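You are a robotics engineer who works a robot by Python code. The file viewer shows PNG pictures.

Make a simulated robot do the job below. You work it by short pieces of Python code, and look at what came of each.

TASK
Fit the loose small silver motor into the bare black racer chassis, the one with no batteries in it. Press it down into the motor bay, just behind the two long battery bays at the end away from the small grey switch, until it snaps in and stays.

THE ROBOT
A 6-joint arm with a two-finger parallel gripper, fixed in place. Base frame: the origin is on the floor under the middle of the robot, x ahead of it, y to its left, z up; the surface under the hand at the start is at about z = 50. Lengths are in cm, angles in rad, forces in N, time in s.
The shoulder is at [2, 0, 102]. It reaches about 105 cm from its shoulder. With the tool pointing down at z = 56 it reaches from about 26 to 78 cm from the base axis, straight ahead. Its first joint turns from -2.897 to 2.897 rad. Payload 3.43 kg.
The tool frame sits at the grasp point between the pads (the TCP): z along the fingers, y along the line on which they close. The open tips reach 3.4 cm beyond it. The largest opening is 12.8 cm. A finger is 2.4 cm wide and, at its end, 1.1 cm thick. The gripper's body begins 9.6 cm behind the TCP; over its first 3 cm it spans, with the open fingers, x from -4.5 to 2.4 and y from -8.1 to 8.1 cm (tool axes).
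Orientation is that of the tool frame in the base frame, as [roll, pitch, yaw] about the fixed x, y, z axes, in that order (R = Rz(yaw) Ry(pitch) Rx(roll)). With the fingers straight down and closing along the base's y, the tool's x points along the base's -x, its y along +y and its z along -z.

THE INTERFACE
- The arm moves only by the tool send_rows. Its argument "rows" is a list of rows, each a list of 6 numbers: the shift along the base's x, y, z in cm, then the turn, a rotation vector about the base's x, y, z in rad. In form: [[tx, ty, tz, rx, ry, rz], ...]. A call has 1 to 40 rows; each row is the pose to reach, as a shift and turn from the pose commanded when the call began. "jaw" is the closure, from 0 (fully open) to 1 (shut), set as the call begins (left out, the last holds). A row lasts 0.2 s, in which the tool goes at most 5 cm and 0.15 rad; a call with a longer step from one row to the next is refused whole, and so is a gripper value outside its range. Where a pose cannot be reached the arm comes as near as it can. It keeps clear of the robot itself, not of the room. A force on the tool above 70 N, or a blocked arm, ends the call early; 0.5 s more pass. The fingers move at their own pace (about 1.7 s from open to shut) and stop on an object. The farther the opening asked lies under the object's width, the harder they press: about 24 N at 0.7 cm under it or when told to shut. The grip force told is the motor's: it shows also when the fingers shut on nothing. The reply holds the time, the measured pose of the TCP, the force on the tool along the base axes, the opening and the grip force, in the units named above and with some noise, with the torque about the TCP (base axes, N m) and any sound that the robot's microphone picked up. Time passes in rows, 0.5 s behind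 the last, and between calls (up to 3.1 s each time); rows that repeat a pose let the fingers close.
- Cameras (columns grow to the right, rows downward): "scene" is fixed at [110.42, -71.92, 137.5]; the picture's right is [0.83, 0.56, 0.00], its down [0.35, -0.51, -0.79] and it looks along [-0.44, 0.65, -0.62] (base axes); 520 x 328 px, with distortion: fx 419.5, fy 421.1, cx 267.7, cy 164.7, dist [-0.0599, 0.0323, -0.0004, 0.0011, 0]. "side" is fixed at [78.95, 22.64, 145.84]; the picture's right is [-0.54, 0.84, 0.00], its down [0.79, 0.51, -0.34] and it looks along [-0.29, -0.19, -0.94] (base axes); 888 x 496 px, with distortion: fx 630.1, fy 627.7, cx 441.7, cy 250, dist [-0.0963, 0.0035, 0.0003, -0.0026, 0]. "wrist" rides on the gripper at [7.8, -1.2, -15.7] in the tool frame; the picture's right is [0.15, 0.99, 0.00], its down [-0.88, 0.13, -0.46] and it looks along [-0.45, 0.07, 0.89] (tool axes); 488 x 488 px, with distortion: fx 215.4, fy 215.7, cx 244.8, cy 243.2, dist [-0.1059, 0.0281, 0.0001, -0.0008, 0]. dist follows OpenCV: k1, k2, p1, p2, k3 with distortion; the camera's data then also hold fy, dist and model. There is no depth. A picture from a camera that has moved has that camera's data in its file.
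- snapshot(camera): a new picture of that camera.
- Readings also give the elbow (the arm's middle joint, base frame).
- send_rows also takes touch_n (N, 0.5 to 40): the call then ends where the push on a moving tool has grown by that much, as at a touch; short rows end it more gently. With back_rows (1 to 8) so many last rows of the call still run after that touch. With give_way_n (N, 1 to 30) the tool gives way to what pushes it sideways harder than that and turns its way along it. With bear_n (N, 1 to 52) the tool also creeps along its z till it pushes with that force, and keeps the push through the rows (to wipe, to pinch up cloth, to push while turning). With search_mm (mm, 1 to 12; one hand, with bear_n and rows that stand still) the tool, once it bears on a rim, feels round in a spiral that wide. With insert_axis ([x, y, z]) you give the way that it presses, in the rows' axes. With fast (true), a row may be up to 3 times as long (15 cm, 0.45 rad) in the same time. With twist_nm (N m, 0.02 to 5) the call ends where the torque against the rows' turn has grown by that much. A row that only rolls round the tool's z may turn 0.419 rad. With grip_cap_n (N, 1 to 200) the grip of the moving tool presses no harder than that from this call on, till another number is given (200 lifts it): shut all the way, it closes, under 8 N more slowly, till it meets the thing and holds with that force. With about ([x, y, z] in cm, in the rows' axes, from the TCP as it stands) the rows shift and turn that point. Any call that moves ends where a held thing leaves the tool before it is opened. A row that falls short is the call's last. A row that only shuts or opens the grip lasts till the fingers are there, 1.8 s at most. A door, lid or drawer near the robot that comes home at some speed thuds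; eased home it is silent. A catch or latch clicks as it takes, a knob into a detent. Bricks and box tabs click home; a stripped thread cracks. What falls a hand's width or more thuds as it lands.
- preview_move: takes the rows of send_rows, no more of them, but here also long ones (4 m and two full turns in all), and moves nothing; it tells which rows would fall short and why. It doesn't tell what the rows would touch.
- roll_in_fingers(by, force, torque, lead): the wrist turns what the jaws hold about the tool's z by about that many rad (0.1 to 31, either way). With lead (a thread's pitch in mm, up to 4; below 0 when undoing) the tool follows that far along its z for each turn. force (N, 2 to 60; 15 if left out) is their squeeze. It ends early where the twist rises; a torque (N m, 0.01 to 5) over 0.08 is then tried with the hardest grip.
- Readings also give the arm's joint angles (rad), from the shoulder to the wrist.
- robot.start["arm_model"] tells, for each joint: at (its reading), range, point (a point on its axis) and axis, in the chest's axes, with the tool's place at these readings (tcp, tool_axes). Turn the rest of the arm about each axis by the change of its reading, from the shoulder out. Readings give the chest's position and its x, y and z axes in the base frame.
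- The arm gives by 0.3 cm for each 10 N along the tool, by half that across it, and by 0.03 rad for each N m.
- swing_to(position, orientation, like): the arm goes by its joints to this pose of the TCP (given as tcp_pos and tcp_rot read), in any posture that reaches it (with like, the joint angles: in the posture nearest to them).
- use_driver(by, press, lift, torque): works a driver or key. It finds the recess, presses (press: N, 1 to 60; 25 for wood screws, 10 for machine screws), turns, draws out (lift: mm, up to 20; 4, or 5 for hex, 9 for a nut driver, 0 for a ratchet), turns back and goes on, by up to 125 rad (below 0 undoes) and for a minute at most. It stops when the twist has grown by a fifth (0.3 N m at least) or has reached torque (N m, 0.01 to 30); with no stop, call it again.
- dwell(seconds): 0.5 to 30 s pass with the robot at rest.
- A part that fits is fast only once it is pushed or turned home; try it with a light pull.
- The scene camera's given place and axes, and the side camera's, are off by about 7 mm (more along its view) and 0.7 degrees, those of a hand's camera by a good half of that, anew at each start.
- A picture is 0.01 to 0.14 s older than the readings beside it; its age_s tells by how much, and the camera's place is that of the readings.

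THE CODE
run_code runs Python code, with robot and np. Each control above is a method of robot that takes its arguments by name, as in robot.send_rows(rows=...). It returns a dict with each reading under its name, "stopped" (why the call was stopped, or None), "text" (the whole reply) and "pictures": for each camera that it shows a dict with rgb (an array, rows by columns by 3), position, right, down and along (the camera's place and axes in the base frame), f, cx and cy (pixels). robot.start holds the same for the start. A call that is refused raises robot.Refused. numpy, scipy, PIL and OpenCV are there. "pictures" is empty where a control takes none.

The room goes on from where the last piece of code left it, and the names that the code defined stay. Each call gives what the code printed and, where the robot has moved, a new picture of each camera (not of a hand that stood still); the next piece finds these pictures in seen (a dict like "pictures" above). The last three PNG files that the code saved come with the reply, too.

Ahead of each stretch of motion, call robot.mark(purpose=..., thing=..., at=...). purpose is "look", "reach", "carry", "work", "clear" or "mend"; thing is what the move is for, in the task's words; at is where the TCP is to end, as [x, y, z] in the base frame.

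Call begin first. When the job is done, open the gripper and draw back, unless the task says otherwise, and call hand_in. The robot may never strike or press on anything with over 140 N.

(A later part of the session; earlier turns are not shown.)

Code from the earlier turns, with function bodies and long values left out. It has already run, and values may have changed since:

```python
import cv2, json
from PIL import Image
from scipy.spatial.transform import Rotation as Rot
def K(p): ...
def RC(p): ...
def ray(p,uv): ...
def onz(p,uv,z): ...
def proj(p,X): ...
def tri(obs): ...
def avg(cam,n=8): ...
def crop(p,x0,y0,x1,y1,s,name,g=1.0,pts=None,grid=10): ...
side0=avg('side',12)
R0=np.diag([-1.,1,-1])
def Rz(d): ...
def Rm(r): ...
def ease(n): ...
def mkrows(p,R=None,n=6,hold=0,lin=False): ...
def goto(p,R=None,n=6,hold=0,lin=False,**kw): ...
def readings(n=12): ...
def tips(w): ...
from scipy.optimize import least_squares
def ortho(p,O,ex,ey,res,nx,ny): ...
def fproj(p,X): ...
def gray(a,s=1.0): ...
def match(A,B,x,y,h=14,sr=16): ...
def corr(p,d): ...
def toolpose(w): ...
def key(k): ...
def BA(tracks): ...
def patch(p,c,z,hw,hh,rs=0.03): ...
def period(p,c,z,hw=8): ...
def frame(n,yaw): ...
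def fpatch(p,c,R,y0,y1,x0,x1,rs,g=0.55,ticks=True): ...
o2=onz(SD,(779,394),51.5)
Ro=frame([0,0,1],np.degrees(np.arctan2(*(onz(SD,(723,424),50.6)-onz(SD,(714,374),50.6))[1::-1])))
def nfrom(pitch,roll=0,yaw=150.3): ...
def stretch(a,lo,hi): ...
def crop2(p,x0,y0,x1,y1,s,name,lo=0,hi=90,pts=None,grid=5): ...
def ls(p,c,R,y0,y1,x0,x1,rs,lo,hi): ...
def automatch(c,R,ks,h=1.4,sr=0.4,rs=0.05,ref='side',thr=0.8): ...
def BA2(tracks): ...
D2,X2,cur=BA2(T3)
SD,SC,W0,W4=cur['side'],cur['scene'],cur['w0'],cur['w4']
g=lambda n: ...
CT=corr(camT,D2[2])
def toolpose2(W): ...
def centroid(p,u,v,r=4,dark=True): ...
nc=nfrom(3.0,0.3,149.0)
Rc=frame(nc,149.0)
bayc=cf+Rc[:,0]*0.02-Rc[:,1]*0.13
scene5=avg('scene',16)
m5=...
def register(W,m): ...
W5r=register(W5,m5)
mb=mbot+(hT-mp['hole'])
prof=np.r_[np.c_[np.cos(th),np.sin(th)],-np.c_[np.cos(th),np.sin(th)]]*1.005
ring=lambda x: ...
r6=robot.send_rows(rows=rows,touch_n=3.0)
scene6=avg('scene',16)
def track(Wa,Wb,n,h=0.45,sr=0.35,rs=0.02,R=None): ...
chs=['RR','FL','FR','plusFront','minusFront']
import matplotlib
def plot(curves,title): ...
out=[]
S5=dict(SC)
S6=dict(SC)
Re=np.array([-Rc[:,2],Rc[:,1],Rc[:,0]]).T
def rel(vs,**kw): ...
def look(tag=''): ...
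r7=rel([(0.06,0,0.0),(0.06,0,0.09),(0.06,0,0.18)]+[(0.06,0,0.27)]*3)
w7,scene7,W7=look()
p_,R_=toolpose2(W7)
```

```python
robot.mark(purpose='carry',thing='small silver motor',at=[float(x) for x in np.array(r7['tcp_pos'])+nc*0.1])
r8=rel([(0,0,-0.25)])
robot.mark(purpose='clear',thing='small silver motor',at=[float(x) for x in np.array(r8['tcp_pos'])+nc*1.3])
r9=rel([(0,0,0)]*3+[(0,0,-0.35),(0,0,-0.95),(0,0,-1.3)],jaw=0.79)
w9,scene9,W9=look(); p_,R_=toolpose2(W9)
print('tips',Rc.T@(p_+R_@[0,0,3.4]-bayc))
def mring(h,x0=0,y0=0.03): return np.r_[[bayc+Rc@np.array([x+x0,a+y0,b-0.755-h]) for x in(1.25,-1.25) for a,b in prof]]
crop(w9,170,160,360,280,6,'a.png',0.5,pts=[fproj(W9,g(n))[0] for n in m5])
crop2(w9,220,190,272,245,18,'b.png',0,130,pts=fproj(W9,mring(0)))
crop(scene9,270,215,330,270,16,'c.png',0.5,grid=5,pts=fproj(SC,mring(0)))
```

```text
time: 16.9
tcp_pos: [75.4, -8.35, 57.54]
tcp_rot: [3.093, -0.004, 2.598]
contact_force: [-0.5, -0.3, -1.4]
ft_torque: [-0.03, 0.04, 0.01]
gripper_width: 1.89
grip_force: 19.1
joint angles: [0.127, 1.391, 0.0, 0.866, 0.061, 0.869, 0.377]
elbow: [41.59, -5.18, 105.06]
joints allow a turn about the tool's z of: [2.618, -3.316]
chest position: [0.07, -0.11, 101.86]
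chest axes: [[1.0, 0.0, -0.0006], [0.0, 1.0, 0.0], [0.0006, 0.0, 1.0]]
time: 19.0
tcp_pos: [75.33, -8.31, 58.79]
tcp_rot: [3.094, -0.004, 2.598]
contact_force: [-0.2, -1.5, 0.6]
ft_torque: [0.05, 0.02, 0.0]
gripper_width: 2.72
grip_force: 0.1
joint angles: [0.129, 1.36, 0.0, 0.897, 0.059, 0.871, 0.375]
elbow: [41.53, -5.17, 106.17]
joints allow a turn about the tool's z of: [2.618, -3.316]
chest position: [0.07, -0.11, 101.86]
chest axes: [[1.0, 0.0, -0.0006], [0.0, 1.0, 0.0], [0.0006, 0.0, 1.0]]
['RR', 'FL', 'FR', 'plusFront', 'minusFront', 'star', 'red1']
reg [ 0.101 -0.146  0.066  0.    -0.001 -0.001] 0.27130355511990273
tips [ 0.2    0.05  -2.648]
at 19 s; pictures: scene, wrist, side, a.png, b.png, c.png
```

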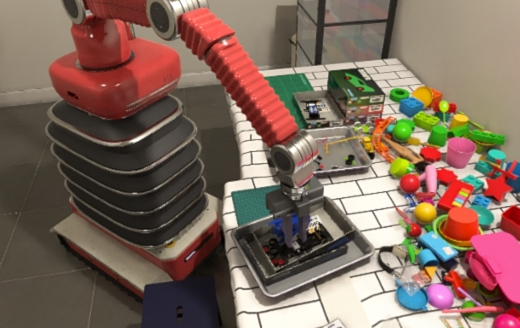

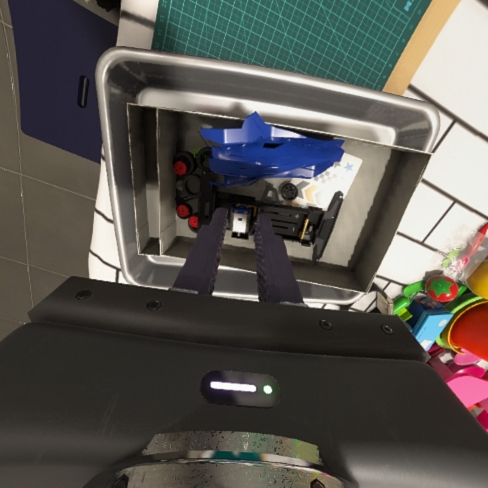

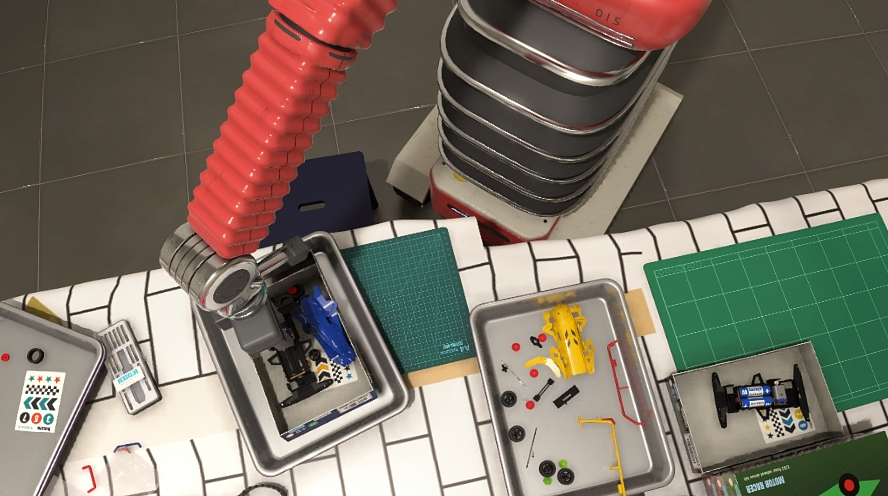

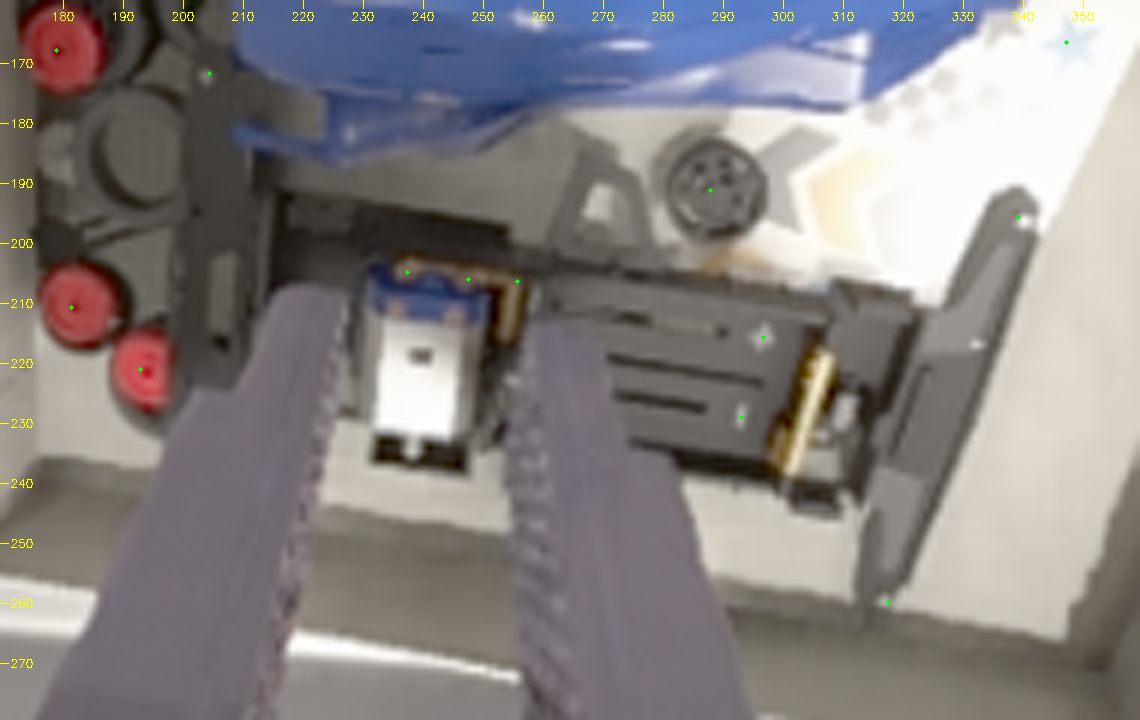

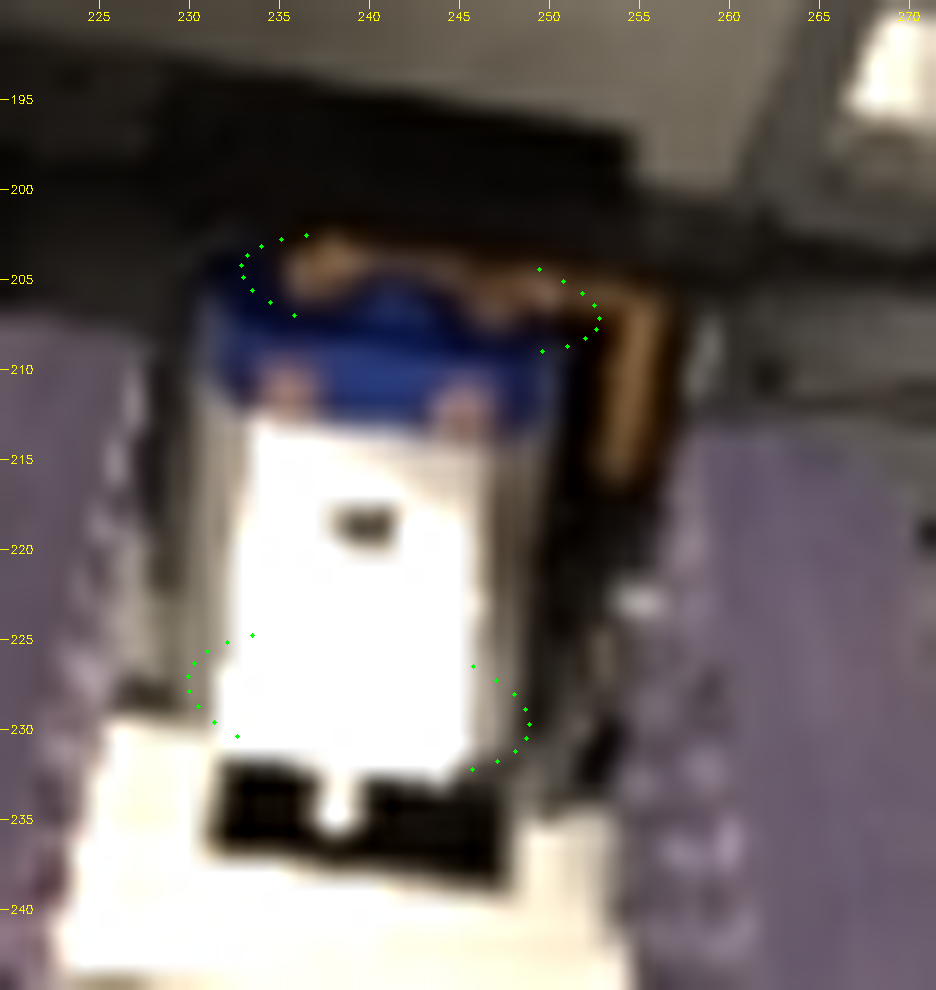

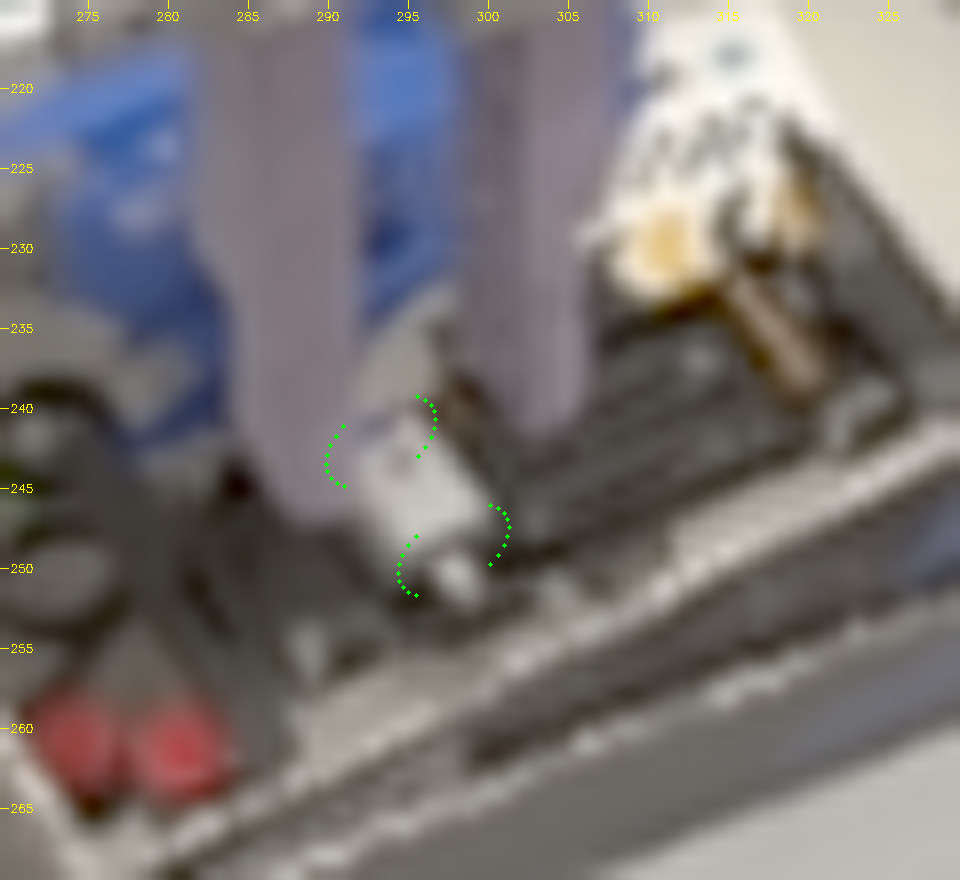

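```python
side9=avg('side',16)
def withimg(C,p): q=dict(C); q['rgbf']=p['rgbf']; q['rgb']=p['rgb']; return q
def trackX(Wa,Wb,c,R=R0,h=1.2,sr=0.35,rs=0.04):
    H=h+sr+0.2; k=int(round(H/rs)); H=k*rs
    def f(W):
        a=np.log(fpatch(W,c,R,-H,H,-H,H,rs,ticks=False).clip(1,255).mean(2)+10).astype(np.float32); return a-cv2.GaussianBlur(a,(0,0),0.35/rs)
    m,cc=match(f(Wa),f(Wb),k,k,int(h/rs),int(sr/rs))
    if m is None: return None,0
    return fproj(Wb,c+R[:,1]*(m[0]-k)*rs-R[:,0]*(m[1]-k)*rs)[0],cc
statX=[onz(W5r,uv,z) for uv,z in (((400,80),50),((153,40),50),((410,20),50),((135,22),49.75),((95,255),49.7),((440,215),49.8),((462,200),49.8),((470,125),49.8),((128,104),53.2),((135,250),53.2),((430,152),57.6),((365,290),57.6),((300,40),50),((220,30),50))]+[g('star')]
def regstat(w):
    W=corr(w,D2[2]); Xs=[];U=[]
    for c in statX:
        uv,cc=trackX(W5r,W,c)
        if cc>0.75: Xs.append(c);U.append(uv)
    Xs=np.array(Xs);U=np.array(U)
    s=least_squares(lambda d:np.r_[((fproj(corr(W,d),Xs)-U)/0.2).ravel(),d/np.array([.1]*3+[.003]*3)],np.zeros(6),loss='soft_l1')
    Wn=corr(W,s.x); print('static',len(Xs),s.x,np.median(np.abs(fproj(Wn,Xs)-U))); return Wn
def chassis_fit(Ws,Ss,extra={}):
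    obs=[]
    for n in chs+['cuC']:
        for A,B in((W5r,Ws),(SD,Ss)):
            uv,cc=track(A,B,n,sr=0.5)
            if cc>0.78: obs.append((B,g(n),uv,n))
    for n,uv in extra.items(): obs.append((Ws,g(n),np.array(uv),n))
    T=lambda d,X:bayc+Rc@(d[:3]+Rot.from_rotvec(d[3:]).apply(Rc.T@(X-bayc)))
    s=least_squares(lambda d:np.concatenate([(fproj(B,T(d,X))[0]-uv)/0.2 for B,X,uv,n in obs]),np.zeros(6),loss='soft_l1')
    print([o[3] for o in obs],np.round(s.fun*0.2,2)); print('chassis shift',s.x[:3],'rot',np.degrees(s.x[3:]))
    return bayc+Rc@s.x[:3],Rc@Rot.from_rotvec(s.x[3:]).as_matrix()
W9s=regstat(w9); S9=withimg(SD,side9); C9=withimg(SC,scene9)
b9,Rb9=chassis_fit(W9s,S9,{'cuA':(237.3,204.6),'cuB':(247.2,206.2),'cuC':(255.2,206.2)})
Image.fromarray(np.hstack([ls(p,b9-Rb9[:,2]*1.7,Rb9,-2.5,2.5,-3,3,0.01,0,hi) for p,hi in((W9s,160),(C9,160),(S9,100))])).save('a.png')
crop(w9,222,196,262,242,22,'b.png',1.0,grid=2)
crop(side9,243,283,343,413,8,'c.png',0.5,grid=5)
h9=centroid(w9,240,218); print(h9,Rb9.T@(tri([(W9s,h9),(C9,(294.5,243.3))])[0]-b9))
```

```text
static 14 [ 0.006 -0.172  0.112  0.001 -0.001 -0.001] 0.09577352500352276
['RR', 'FL', 'FL', 'FR', 'FR', 'plusFront', 'plusFront', 'minusFront', 'minusFront', 'cuC', 'cuC', 'cuA', 'cuB', 'cuC'] [-0.02 -0.29  0.05 -0.08 -0.05 -0.15 -0.04  0.03  0.06 -0.06  0.11 -0.07
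  0.2   0.08 -0.04  0.08 -0.09  0.07 -0.25 -0.05  0.12  0.27 -0.22  0.27
  0.02 -0.04  0.16  0.42]
chassis shift [ 0.025 -0.115  0.044] rot [-0.785  2.024 -0.013]
[240.127 218.563] [ 0.194 -0.042 -1.61 ]
at 19 s; pictures: a.png, b.png, c.png
```

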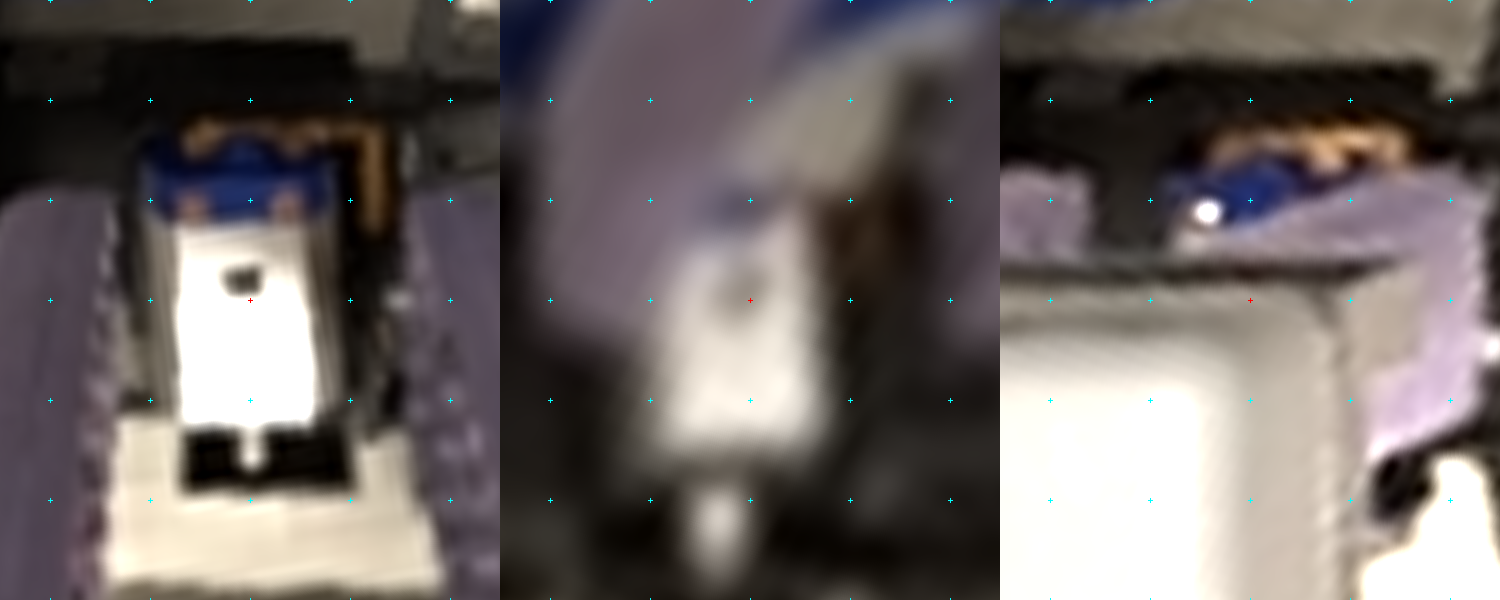

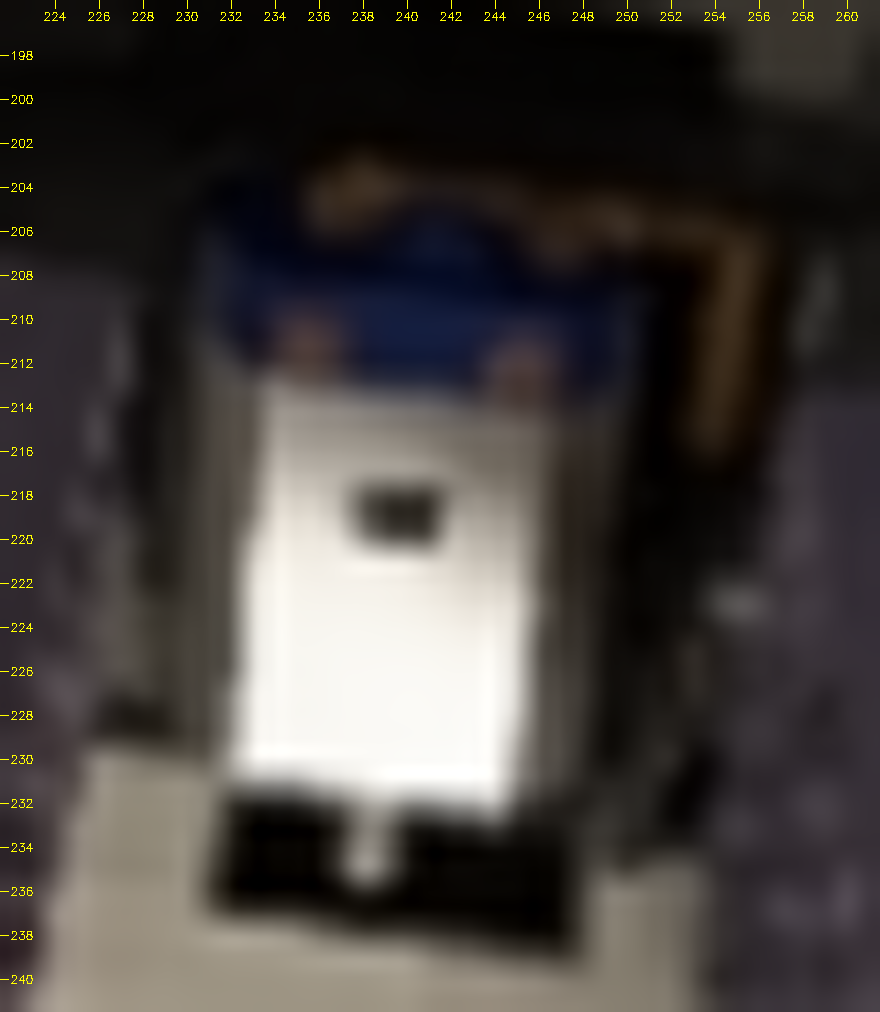

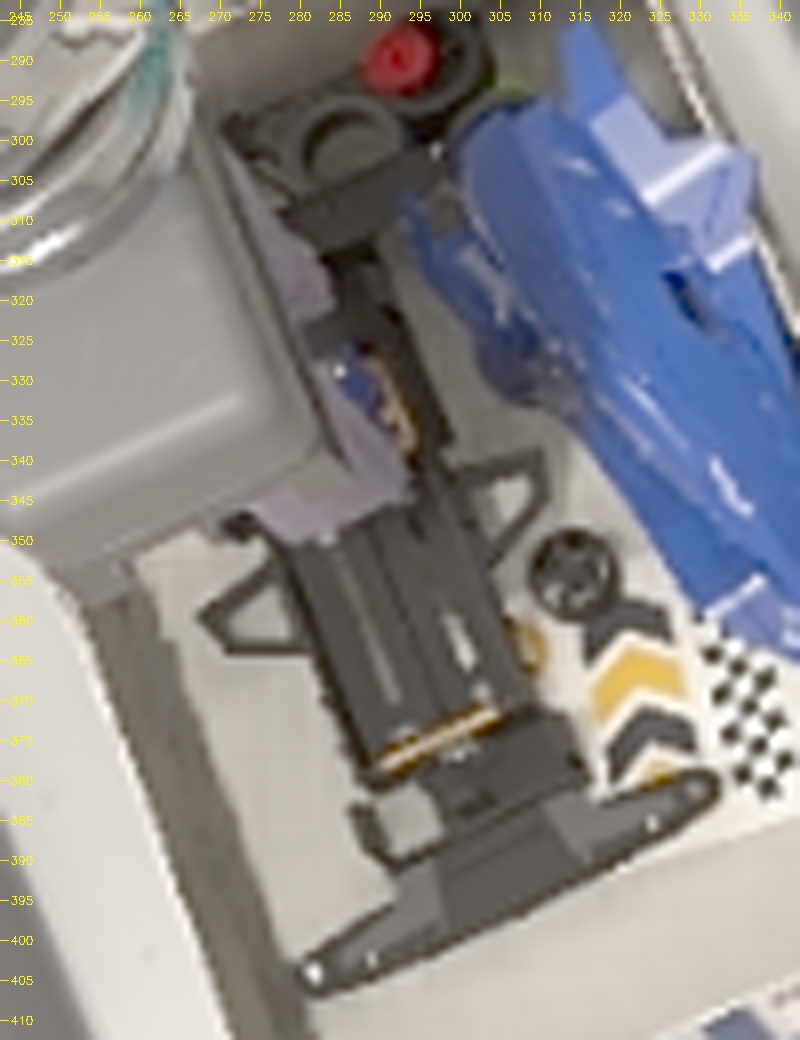

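```python
p_,R_=toolpose2(W9s); tip=p_+R_@[0,0,3.4]
top=b9+Rb9@np.array([0.0,-0.05,-1.65]); dv=Rc.T@(top-tip); print(dv)
robot.mark(purpose='work',thing='small silver motor',at=[float(x) for x in top+nc*3.25])
vs=[(dv[0]*.5,dv[1]*.5,0.05),(dv[0],dv[1],0.12),(dv[0],dv[1],0.2),(dv[0],dv[1],0.3),(dv[0],dv[1],0.42)]+[(dv[0],dv[1],z) for z in np.arange(0.55,dv[2]+0.36,0.13)]
r10=rel(vs,jaw=1.0); depth=vs[-1][2]
def heard(r): return any(k in r['text'].lower() for k in('click','snap','sound','heard'))
r=r10
while not heard(r) and r.get('mean force',r['contact_force'])[2]<18 and depth<dv[2]+1.2:
    r=rel([(0,0,0.12),(0,0,0.24)]); depth+=0.24
r11=r
w11=avg('wrist',20); scene11=avg('scene',12); side11=avg('side',12)
W11=regstat(w11); b11,Rb11=chassis_fit(W11,withimg(SD,side11)); p_,R_=toolpose2(W11); print('tips',Rb11.T@(p_+R_@[0,0,3.4]-b11),depth)
crop(w11,170,160,360,280,6,'a.png',0.5)
crop(scene11,270,215,330,270,16,'b.png',0.5,grid=5)
crop(side11,243,283,343,413,8,'c.png',0.5,grid=5)
```

```text
[-0.213 -0.143  0.996]
time: 21.5
tcp_pos: [75.41, -8.51, 57.73]
tcp_rot: [3.091, -0.006, 2.598]
contact_force: [-1.5, 1.0, 5.0]
ft_torque: [0.05, 0.11, 0.0]
gripper_width: 0.0
grip_force: 4.9
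joint angles: [0.133, 1.388, 0.0, 0.869, 0.066, 0.871, 0.368]
elbow: [41.77, -5.38, 105.47]
joints allow a turn about the tool's z of: [2.618, -3.316]
chest position: [0.05, -0.11, 101.86]
chest axes: [[1.0, 0.0, -0.0004], [0.0, 1.0, 0.0], [0.0004, 0.0, 1.0]]
heard: snap
static 10 [ 0.071 -0.076  0.027 -0.001 -0.001  0.001] 0.08611443889772374
['RR', 'FL', 'FR', 'FR', 'plusFront', 'plusFront', 'minusFront', 'minusFront', 'cuC', 'cuC'] [ 0.19  0.07 -0.08  0.13 -0.05 -0.06 -0.11  0.02  0.01 -0.06  0.12 -0.09
  0.03  0.01  0.35 -0.19 -0.05  0.23  0.12 -0.01]
chassis shift [-0.081 -0.098  0.006] rot [-0.037  0.924  0.346]
tips [ 0.086  0.007 -1.581] 1.33
at 22 s; pictures: scene, wrist, side, a.png, b.png, c.png
```

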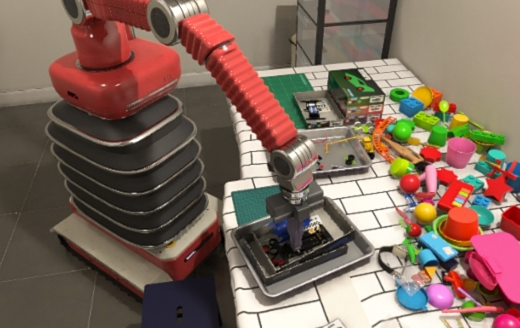

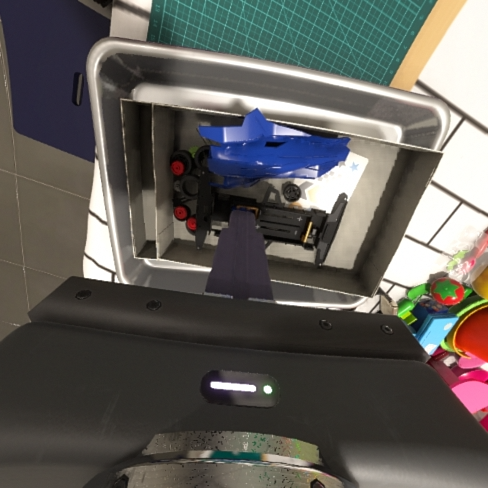

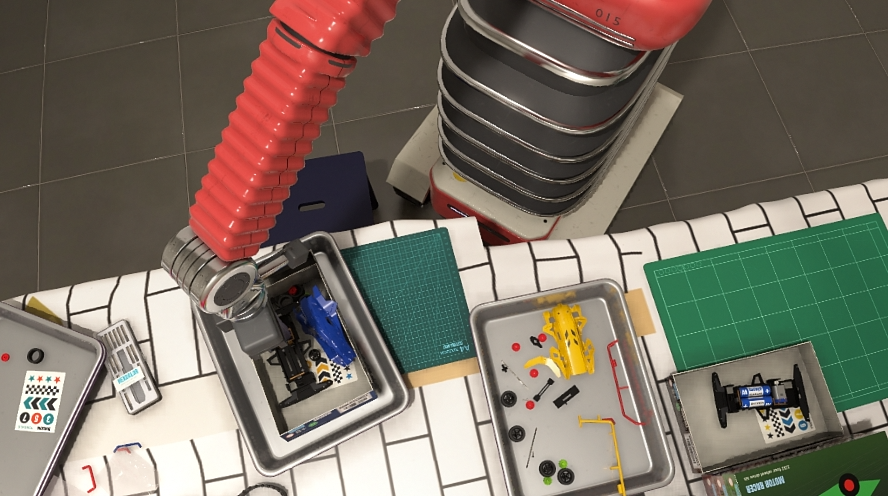

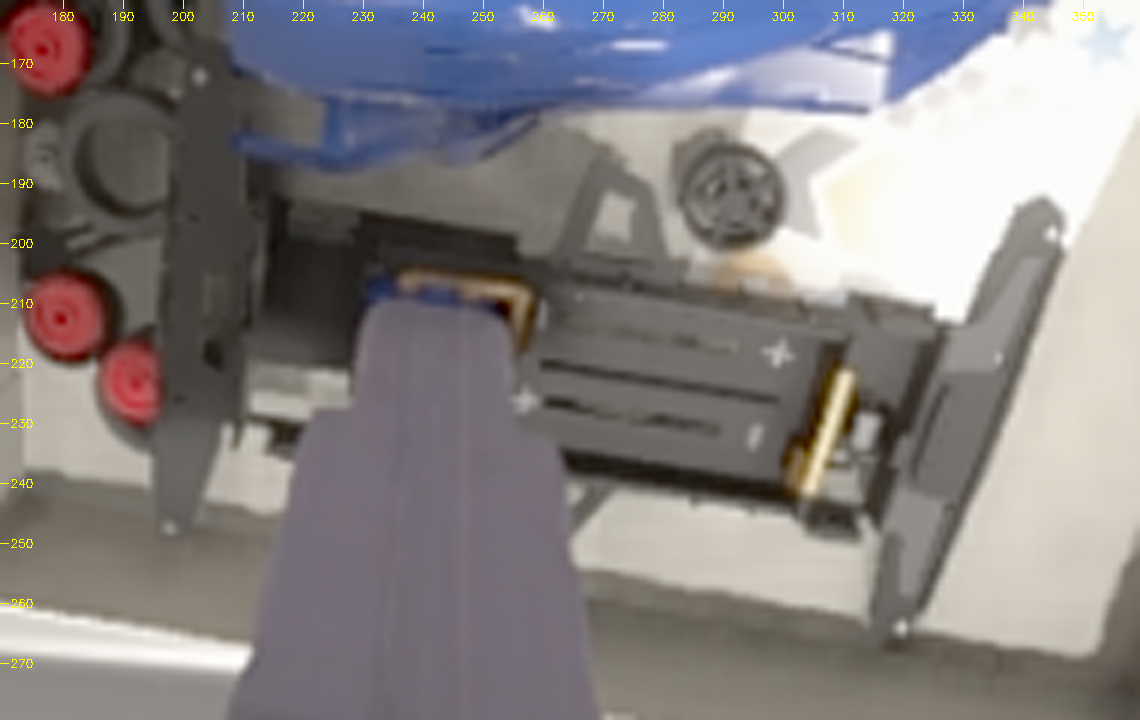

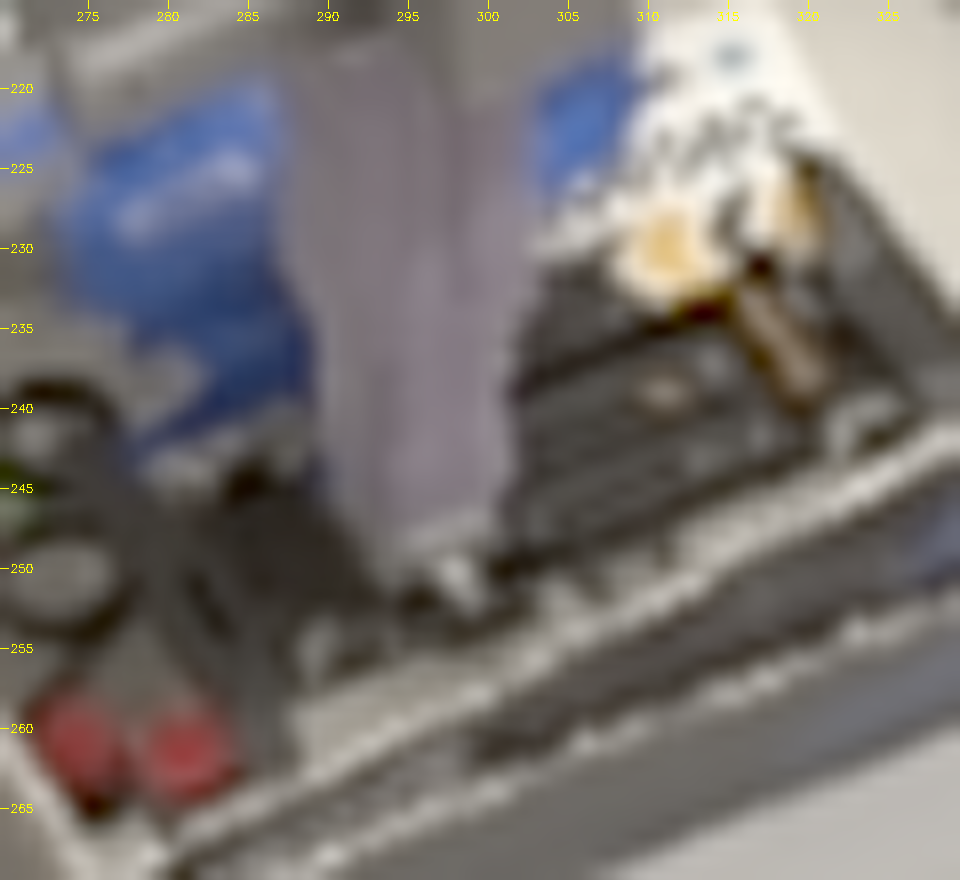

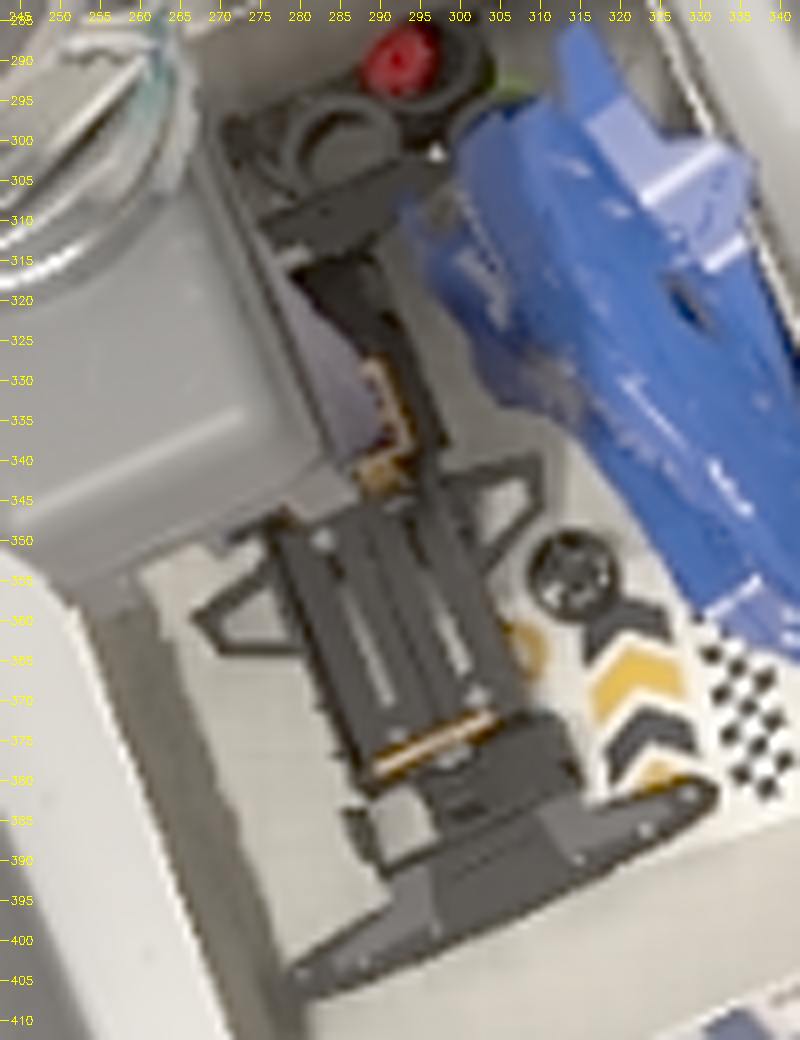

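```python
robot.mark(purpose='work',thing='small silver motor',at=[float(x) for x in r11['tcp_pos']])
r12=rel([(0,0,0.1),(0,0,0.2)])
endp=np.array(r12['tcp_pos'])+nc*12.5
robot.mark(purpose='clear',thing='small silver motor',at=[float(x) for x in endp])
r13=rel([(0,0,-0.4),(0,0,-1.2)])
r14=rel([(0,0,-11.7*s) for s in ease(8)],jaw=0.0)
w14=avg('wrist',20); scene14=avg('scene',16); side14=avg('side',20)
W14=regstat(w14); S14=withimg(SD,side14); C14=withimg(SC,scene14)
b14,Rb14=chassis_fit(W14,S14)
top_=np.hstack([fpatch(p,b14-Rb14[:,2]*1.52,Rb14,-3,3,-3,3,0.0125,g=0.7) for p in(W14,S14)])
bot_=np.hstack([fpatch(C14,b14-Rb14[:,2]*1.52,Rb14,-3,3,-3,3,0.0125,g=0.7),fpatch(SD,o2+Ro@[-0.11,-0.17,-0.22],Ro,-3,3,-3,3,0.0125,g=0.7)])
Image.fromarray(np.vstack([top_,bot_])).save('a.png')
Image.fromarray(cv2.resize(np.hstack([side0['rgb'][230:480,185:415],side14['rgb'][230:480,185:415]]),None,fx=3,fy=3,interpolation=cv2.INTER_CUBIC)).save('b.png')
hp=b14+Rb14@[0.19,0,-1.52]
ob=[(p,centroid(p,*np.round(fproj(p,hp)[0]),r=2)) for p in(W14,S14)]
x,e=tri(ob); print('vent hole in bay frame',Rb14.T@(x-b14),e)
```

```text
time: 22.2
tcp_pos: [75.7, -8.43, 57.78]
tcp_rot: [3.088, -0.006, 2.597]
contact_force: [-3.5, 1.8, 8.8]
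ft_torque: [0.16, 0.16, -0.01]
gripper_width: 0.0
grip_force: 4.9
joint angles: [0.133, 1.391, 0.0, 0.862, 0.068, 0.874, 0.367]
elbow: [41.47, -5.43, 105.22]
joints allow a turn about the tool's z of: [2.618, -3.316]
chest position: [0.04, -0.11, 101.86]
chest axes: [[1.0, 0.0, -0.0003], [0.0, 1.0, 0.0], [0.0003, 0.0, 1.0]]
time: 23.1
tcp_pos: [75.52, -8.5, 58.61]
tcp_rot: [3.089, -0.004, 2.6]
contact_force: [1.3, 1.1, -0.1]
ft_torque: [-0.01, 0.01, 0.0]
gripper_width: 0.0
grip_force: 4.7
joint angles: [0.133, 1.368, 0.0, 0.887, 0.066, 0.869, 0.368]
elbow: [41.8, -5.24, 106.27]
joints allow a turn about the tool's z of: [2.618, -3.316]
chest position: [0.07, -0.11, 101.86]
chest axes: [[1.0, 0.0, -0.0006], [0.0, 1.0, 0.0], [0.0006, 0.0, 1.0]]
time: 25.1
tcp_pos: [75.21, -9.09, 70.17]
tcp_rot: [3.089, -0.006, 2.6]
contact_force: [0.0, -0.2, 1.1]
ft_torque: [0.01, 0.0, -0.01]
gripper_width: 12.79
grip_force: 0.1
joint angles: [0.141, 1.145, 0.0, 1.028, 0.061, 0.955, 0.367]
elbow: [39.81, -5.6, 114.7]
joints allow a turn about the tool's z of: [2.618, -3.316]
chest position: [0.07, -0.11, 101.86]
chest axes: [[1.0, 0.0, -0.0005], [0.0, 1.0, 0.0], [0.0005, 0.0, 1.0]]
static 7 [-0.024 -0.104  0.049  0.    -0.001  0.   ] 0.11750945735595764
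['FL', 'FR', 'FR', 'plusFront', 'plusFront', 'minusFront', 'minusFront', 'cuC'] [-0.02  0.   -0.01 -0.01 -0.03  0.03 -0.02 -0.02  0.06 -0.14  0.1  -0.17
 -0.26  0.25 -0.01 -0.04]
chassis shift [-0.13  -0.154 -0.047] rot [-0.098  1.484  0.462]
vent hole in bay frame [ 0.181 -0.018 -1.447] [0.01, 0.01]
at 25 s; pictures: scene, wrist, side, a.png, b.png
```

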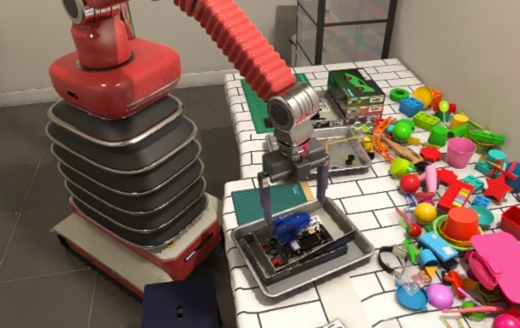

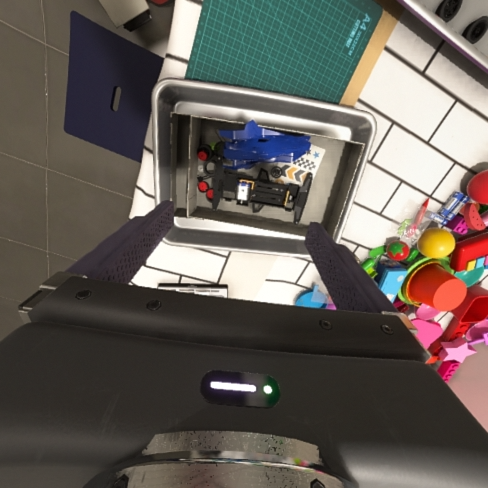

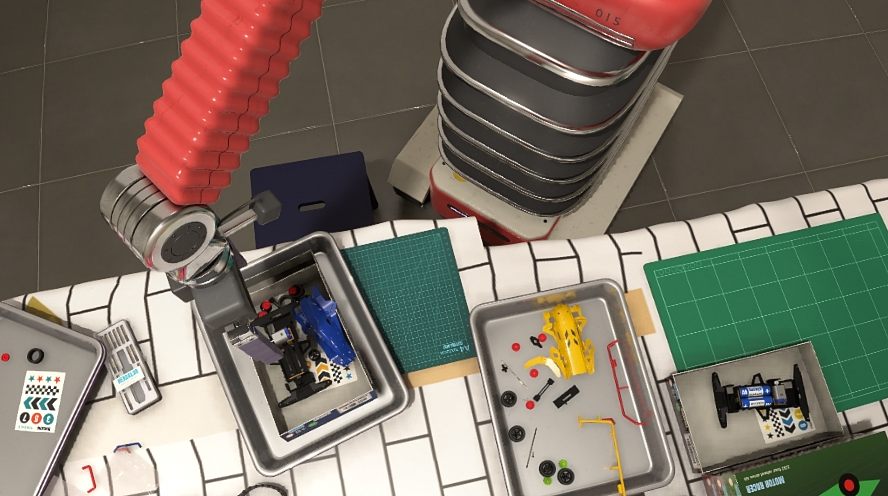

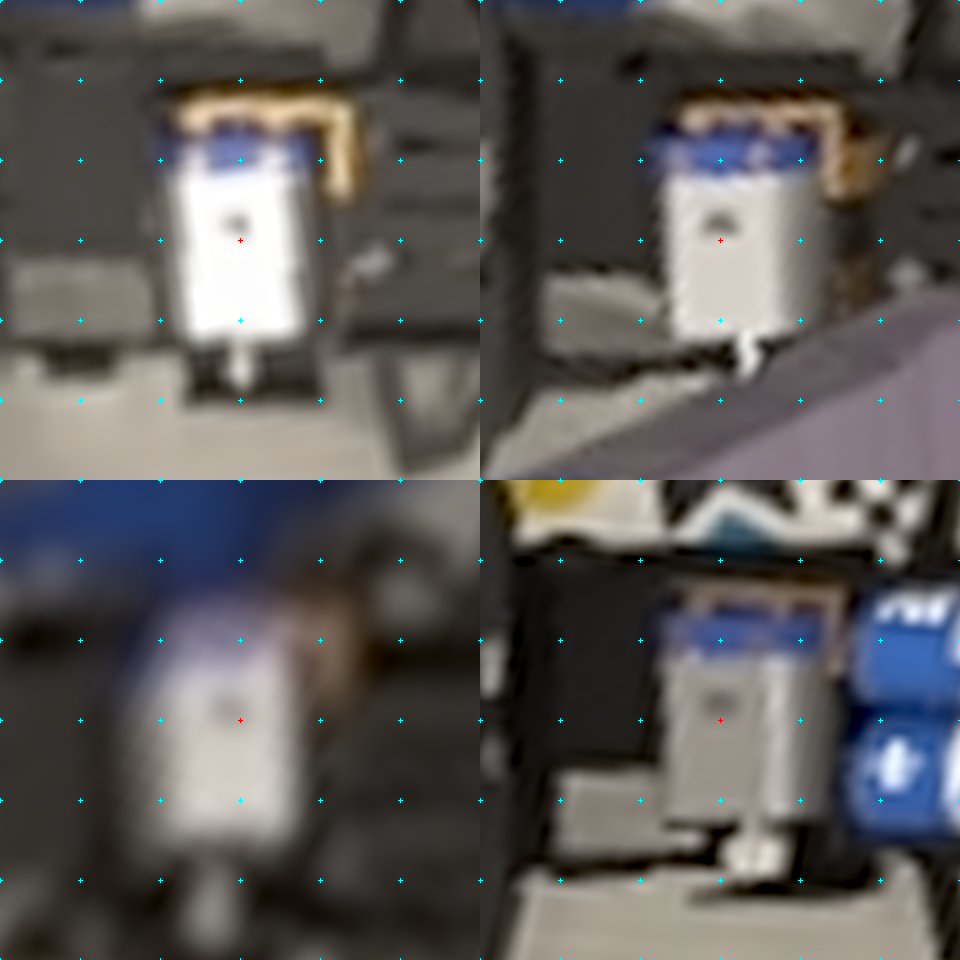

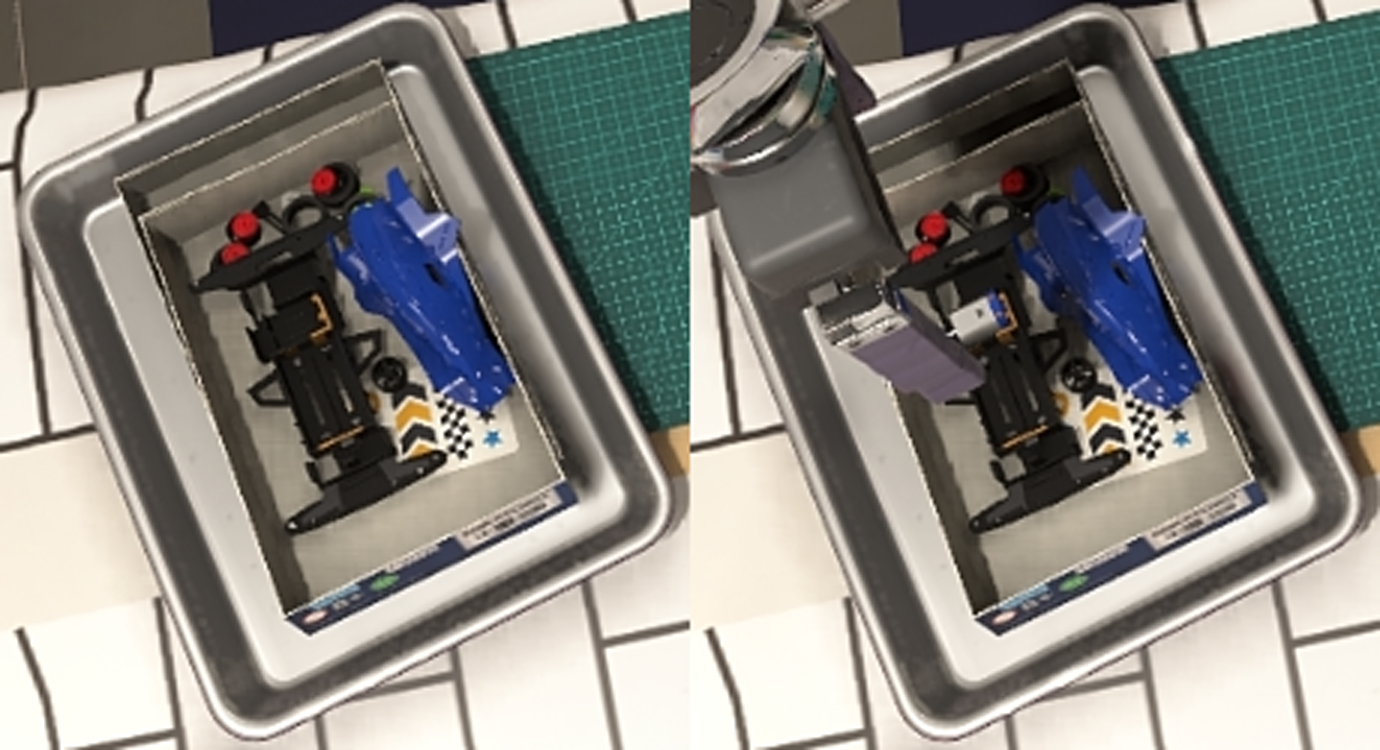

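Request:
hand_in()

```text
Handed in.
```

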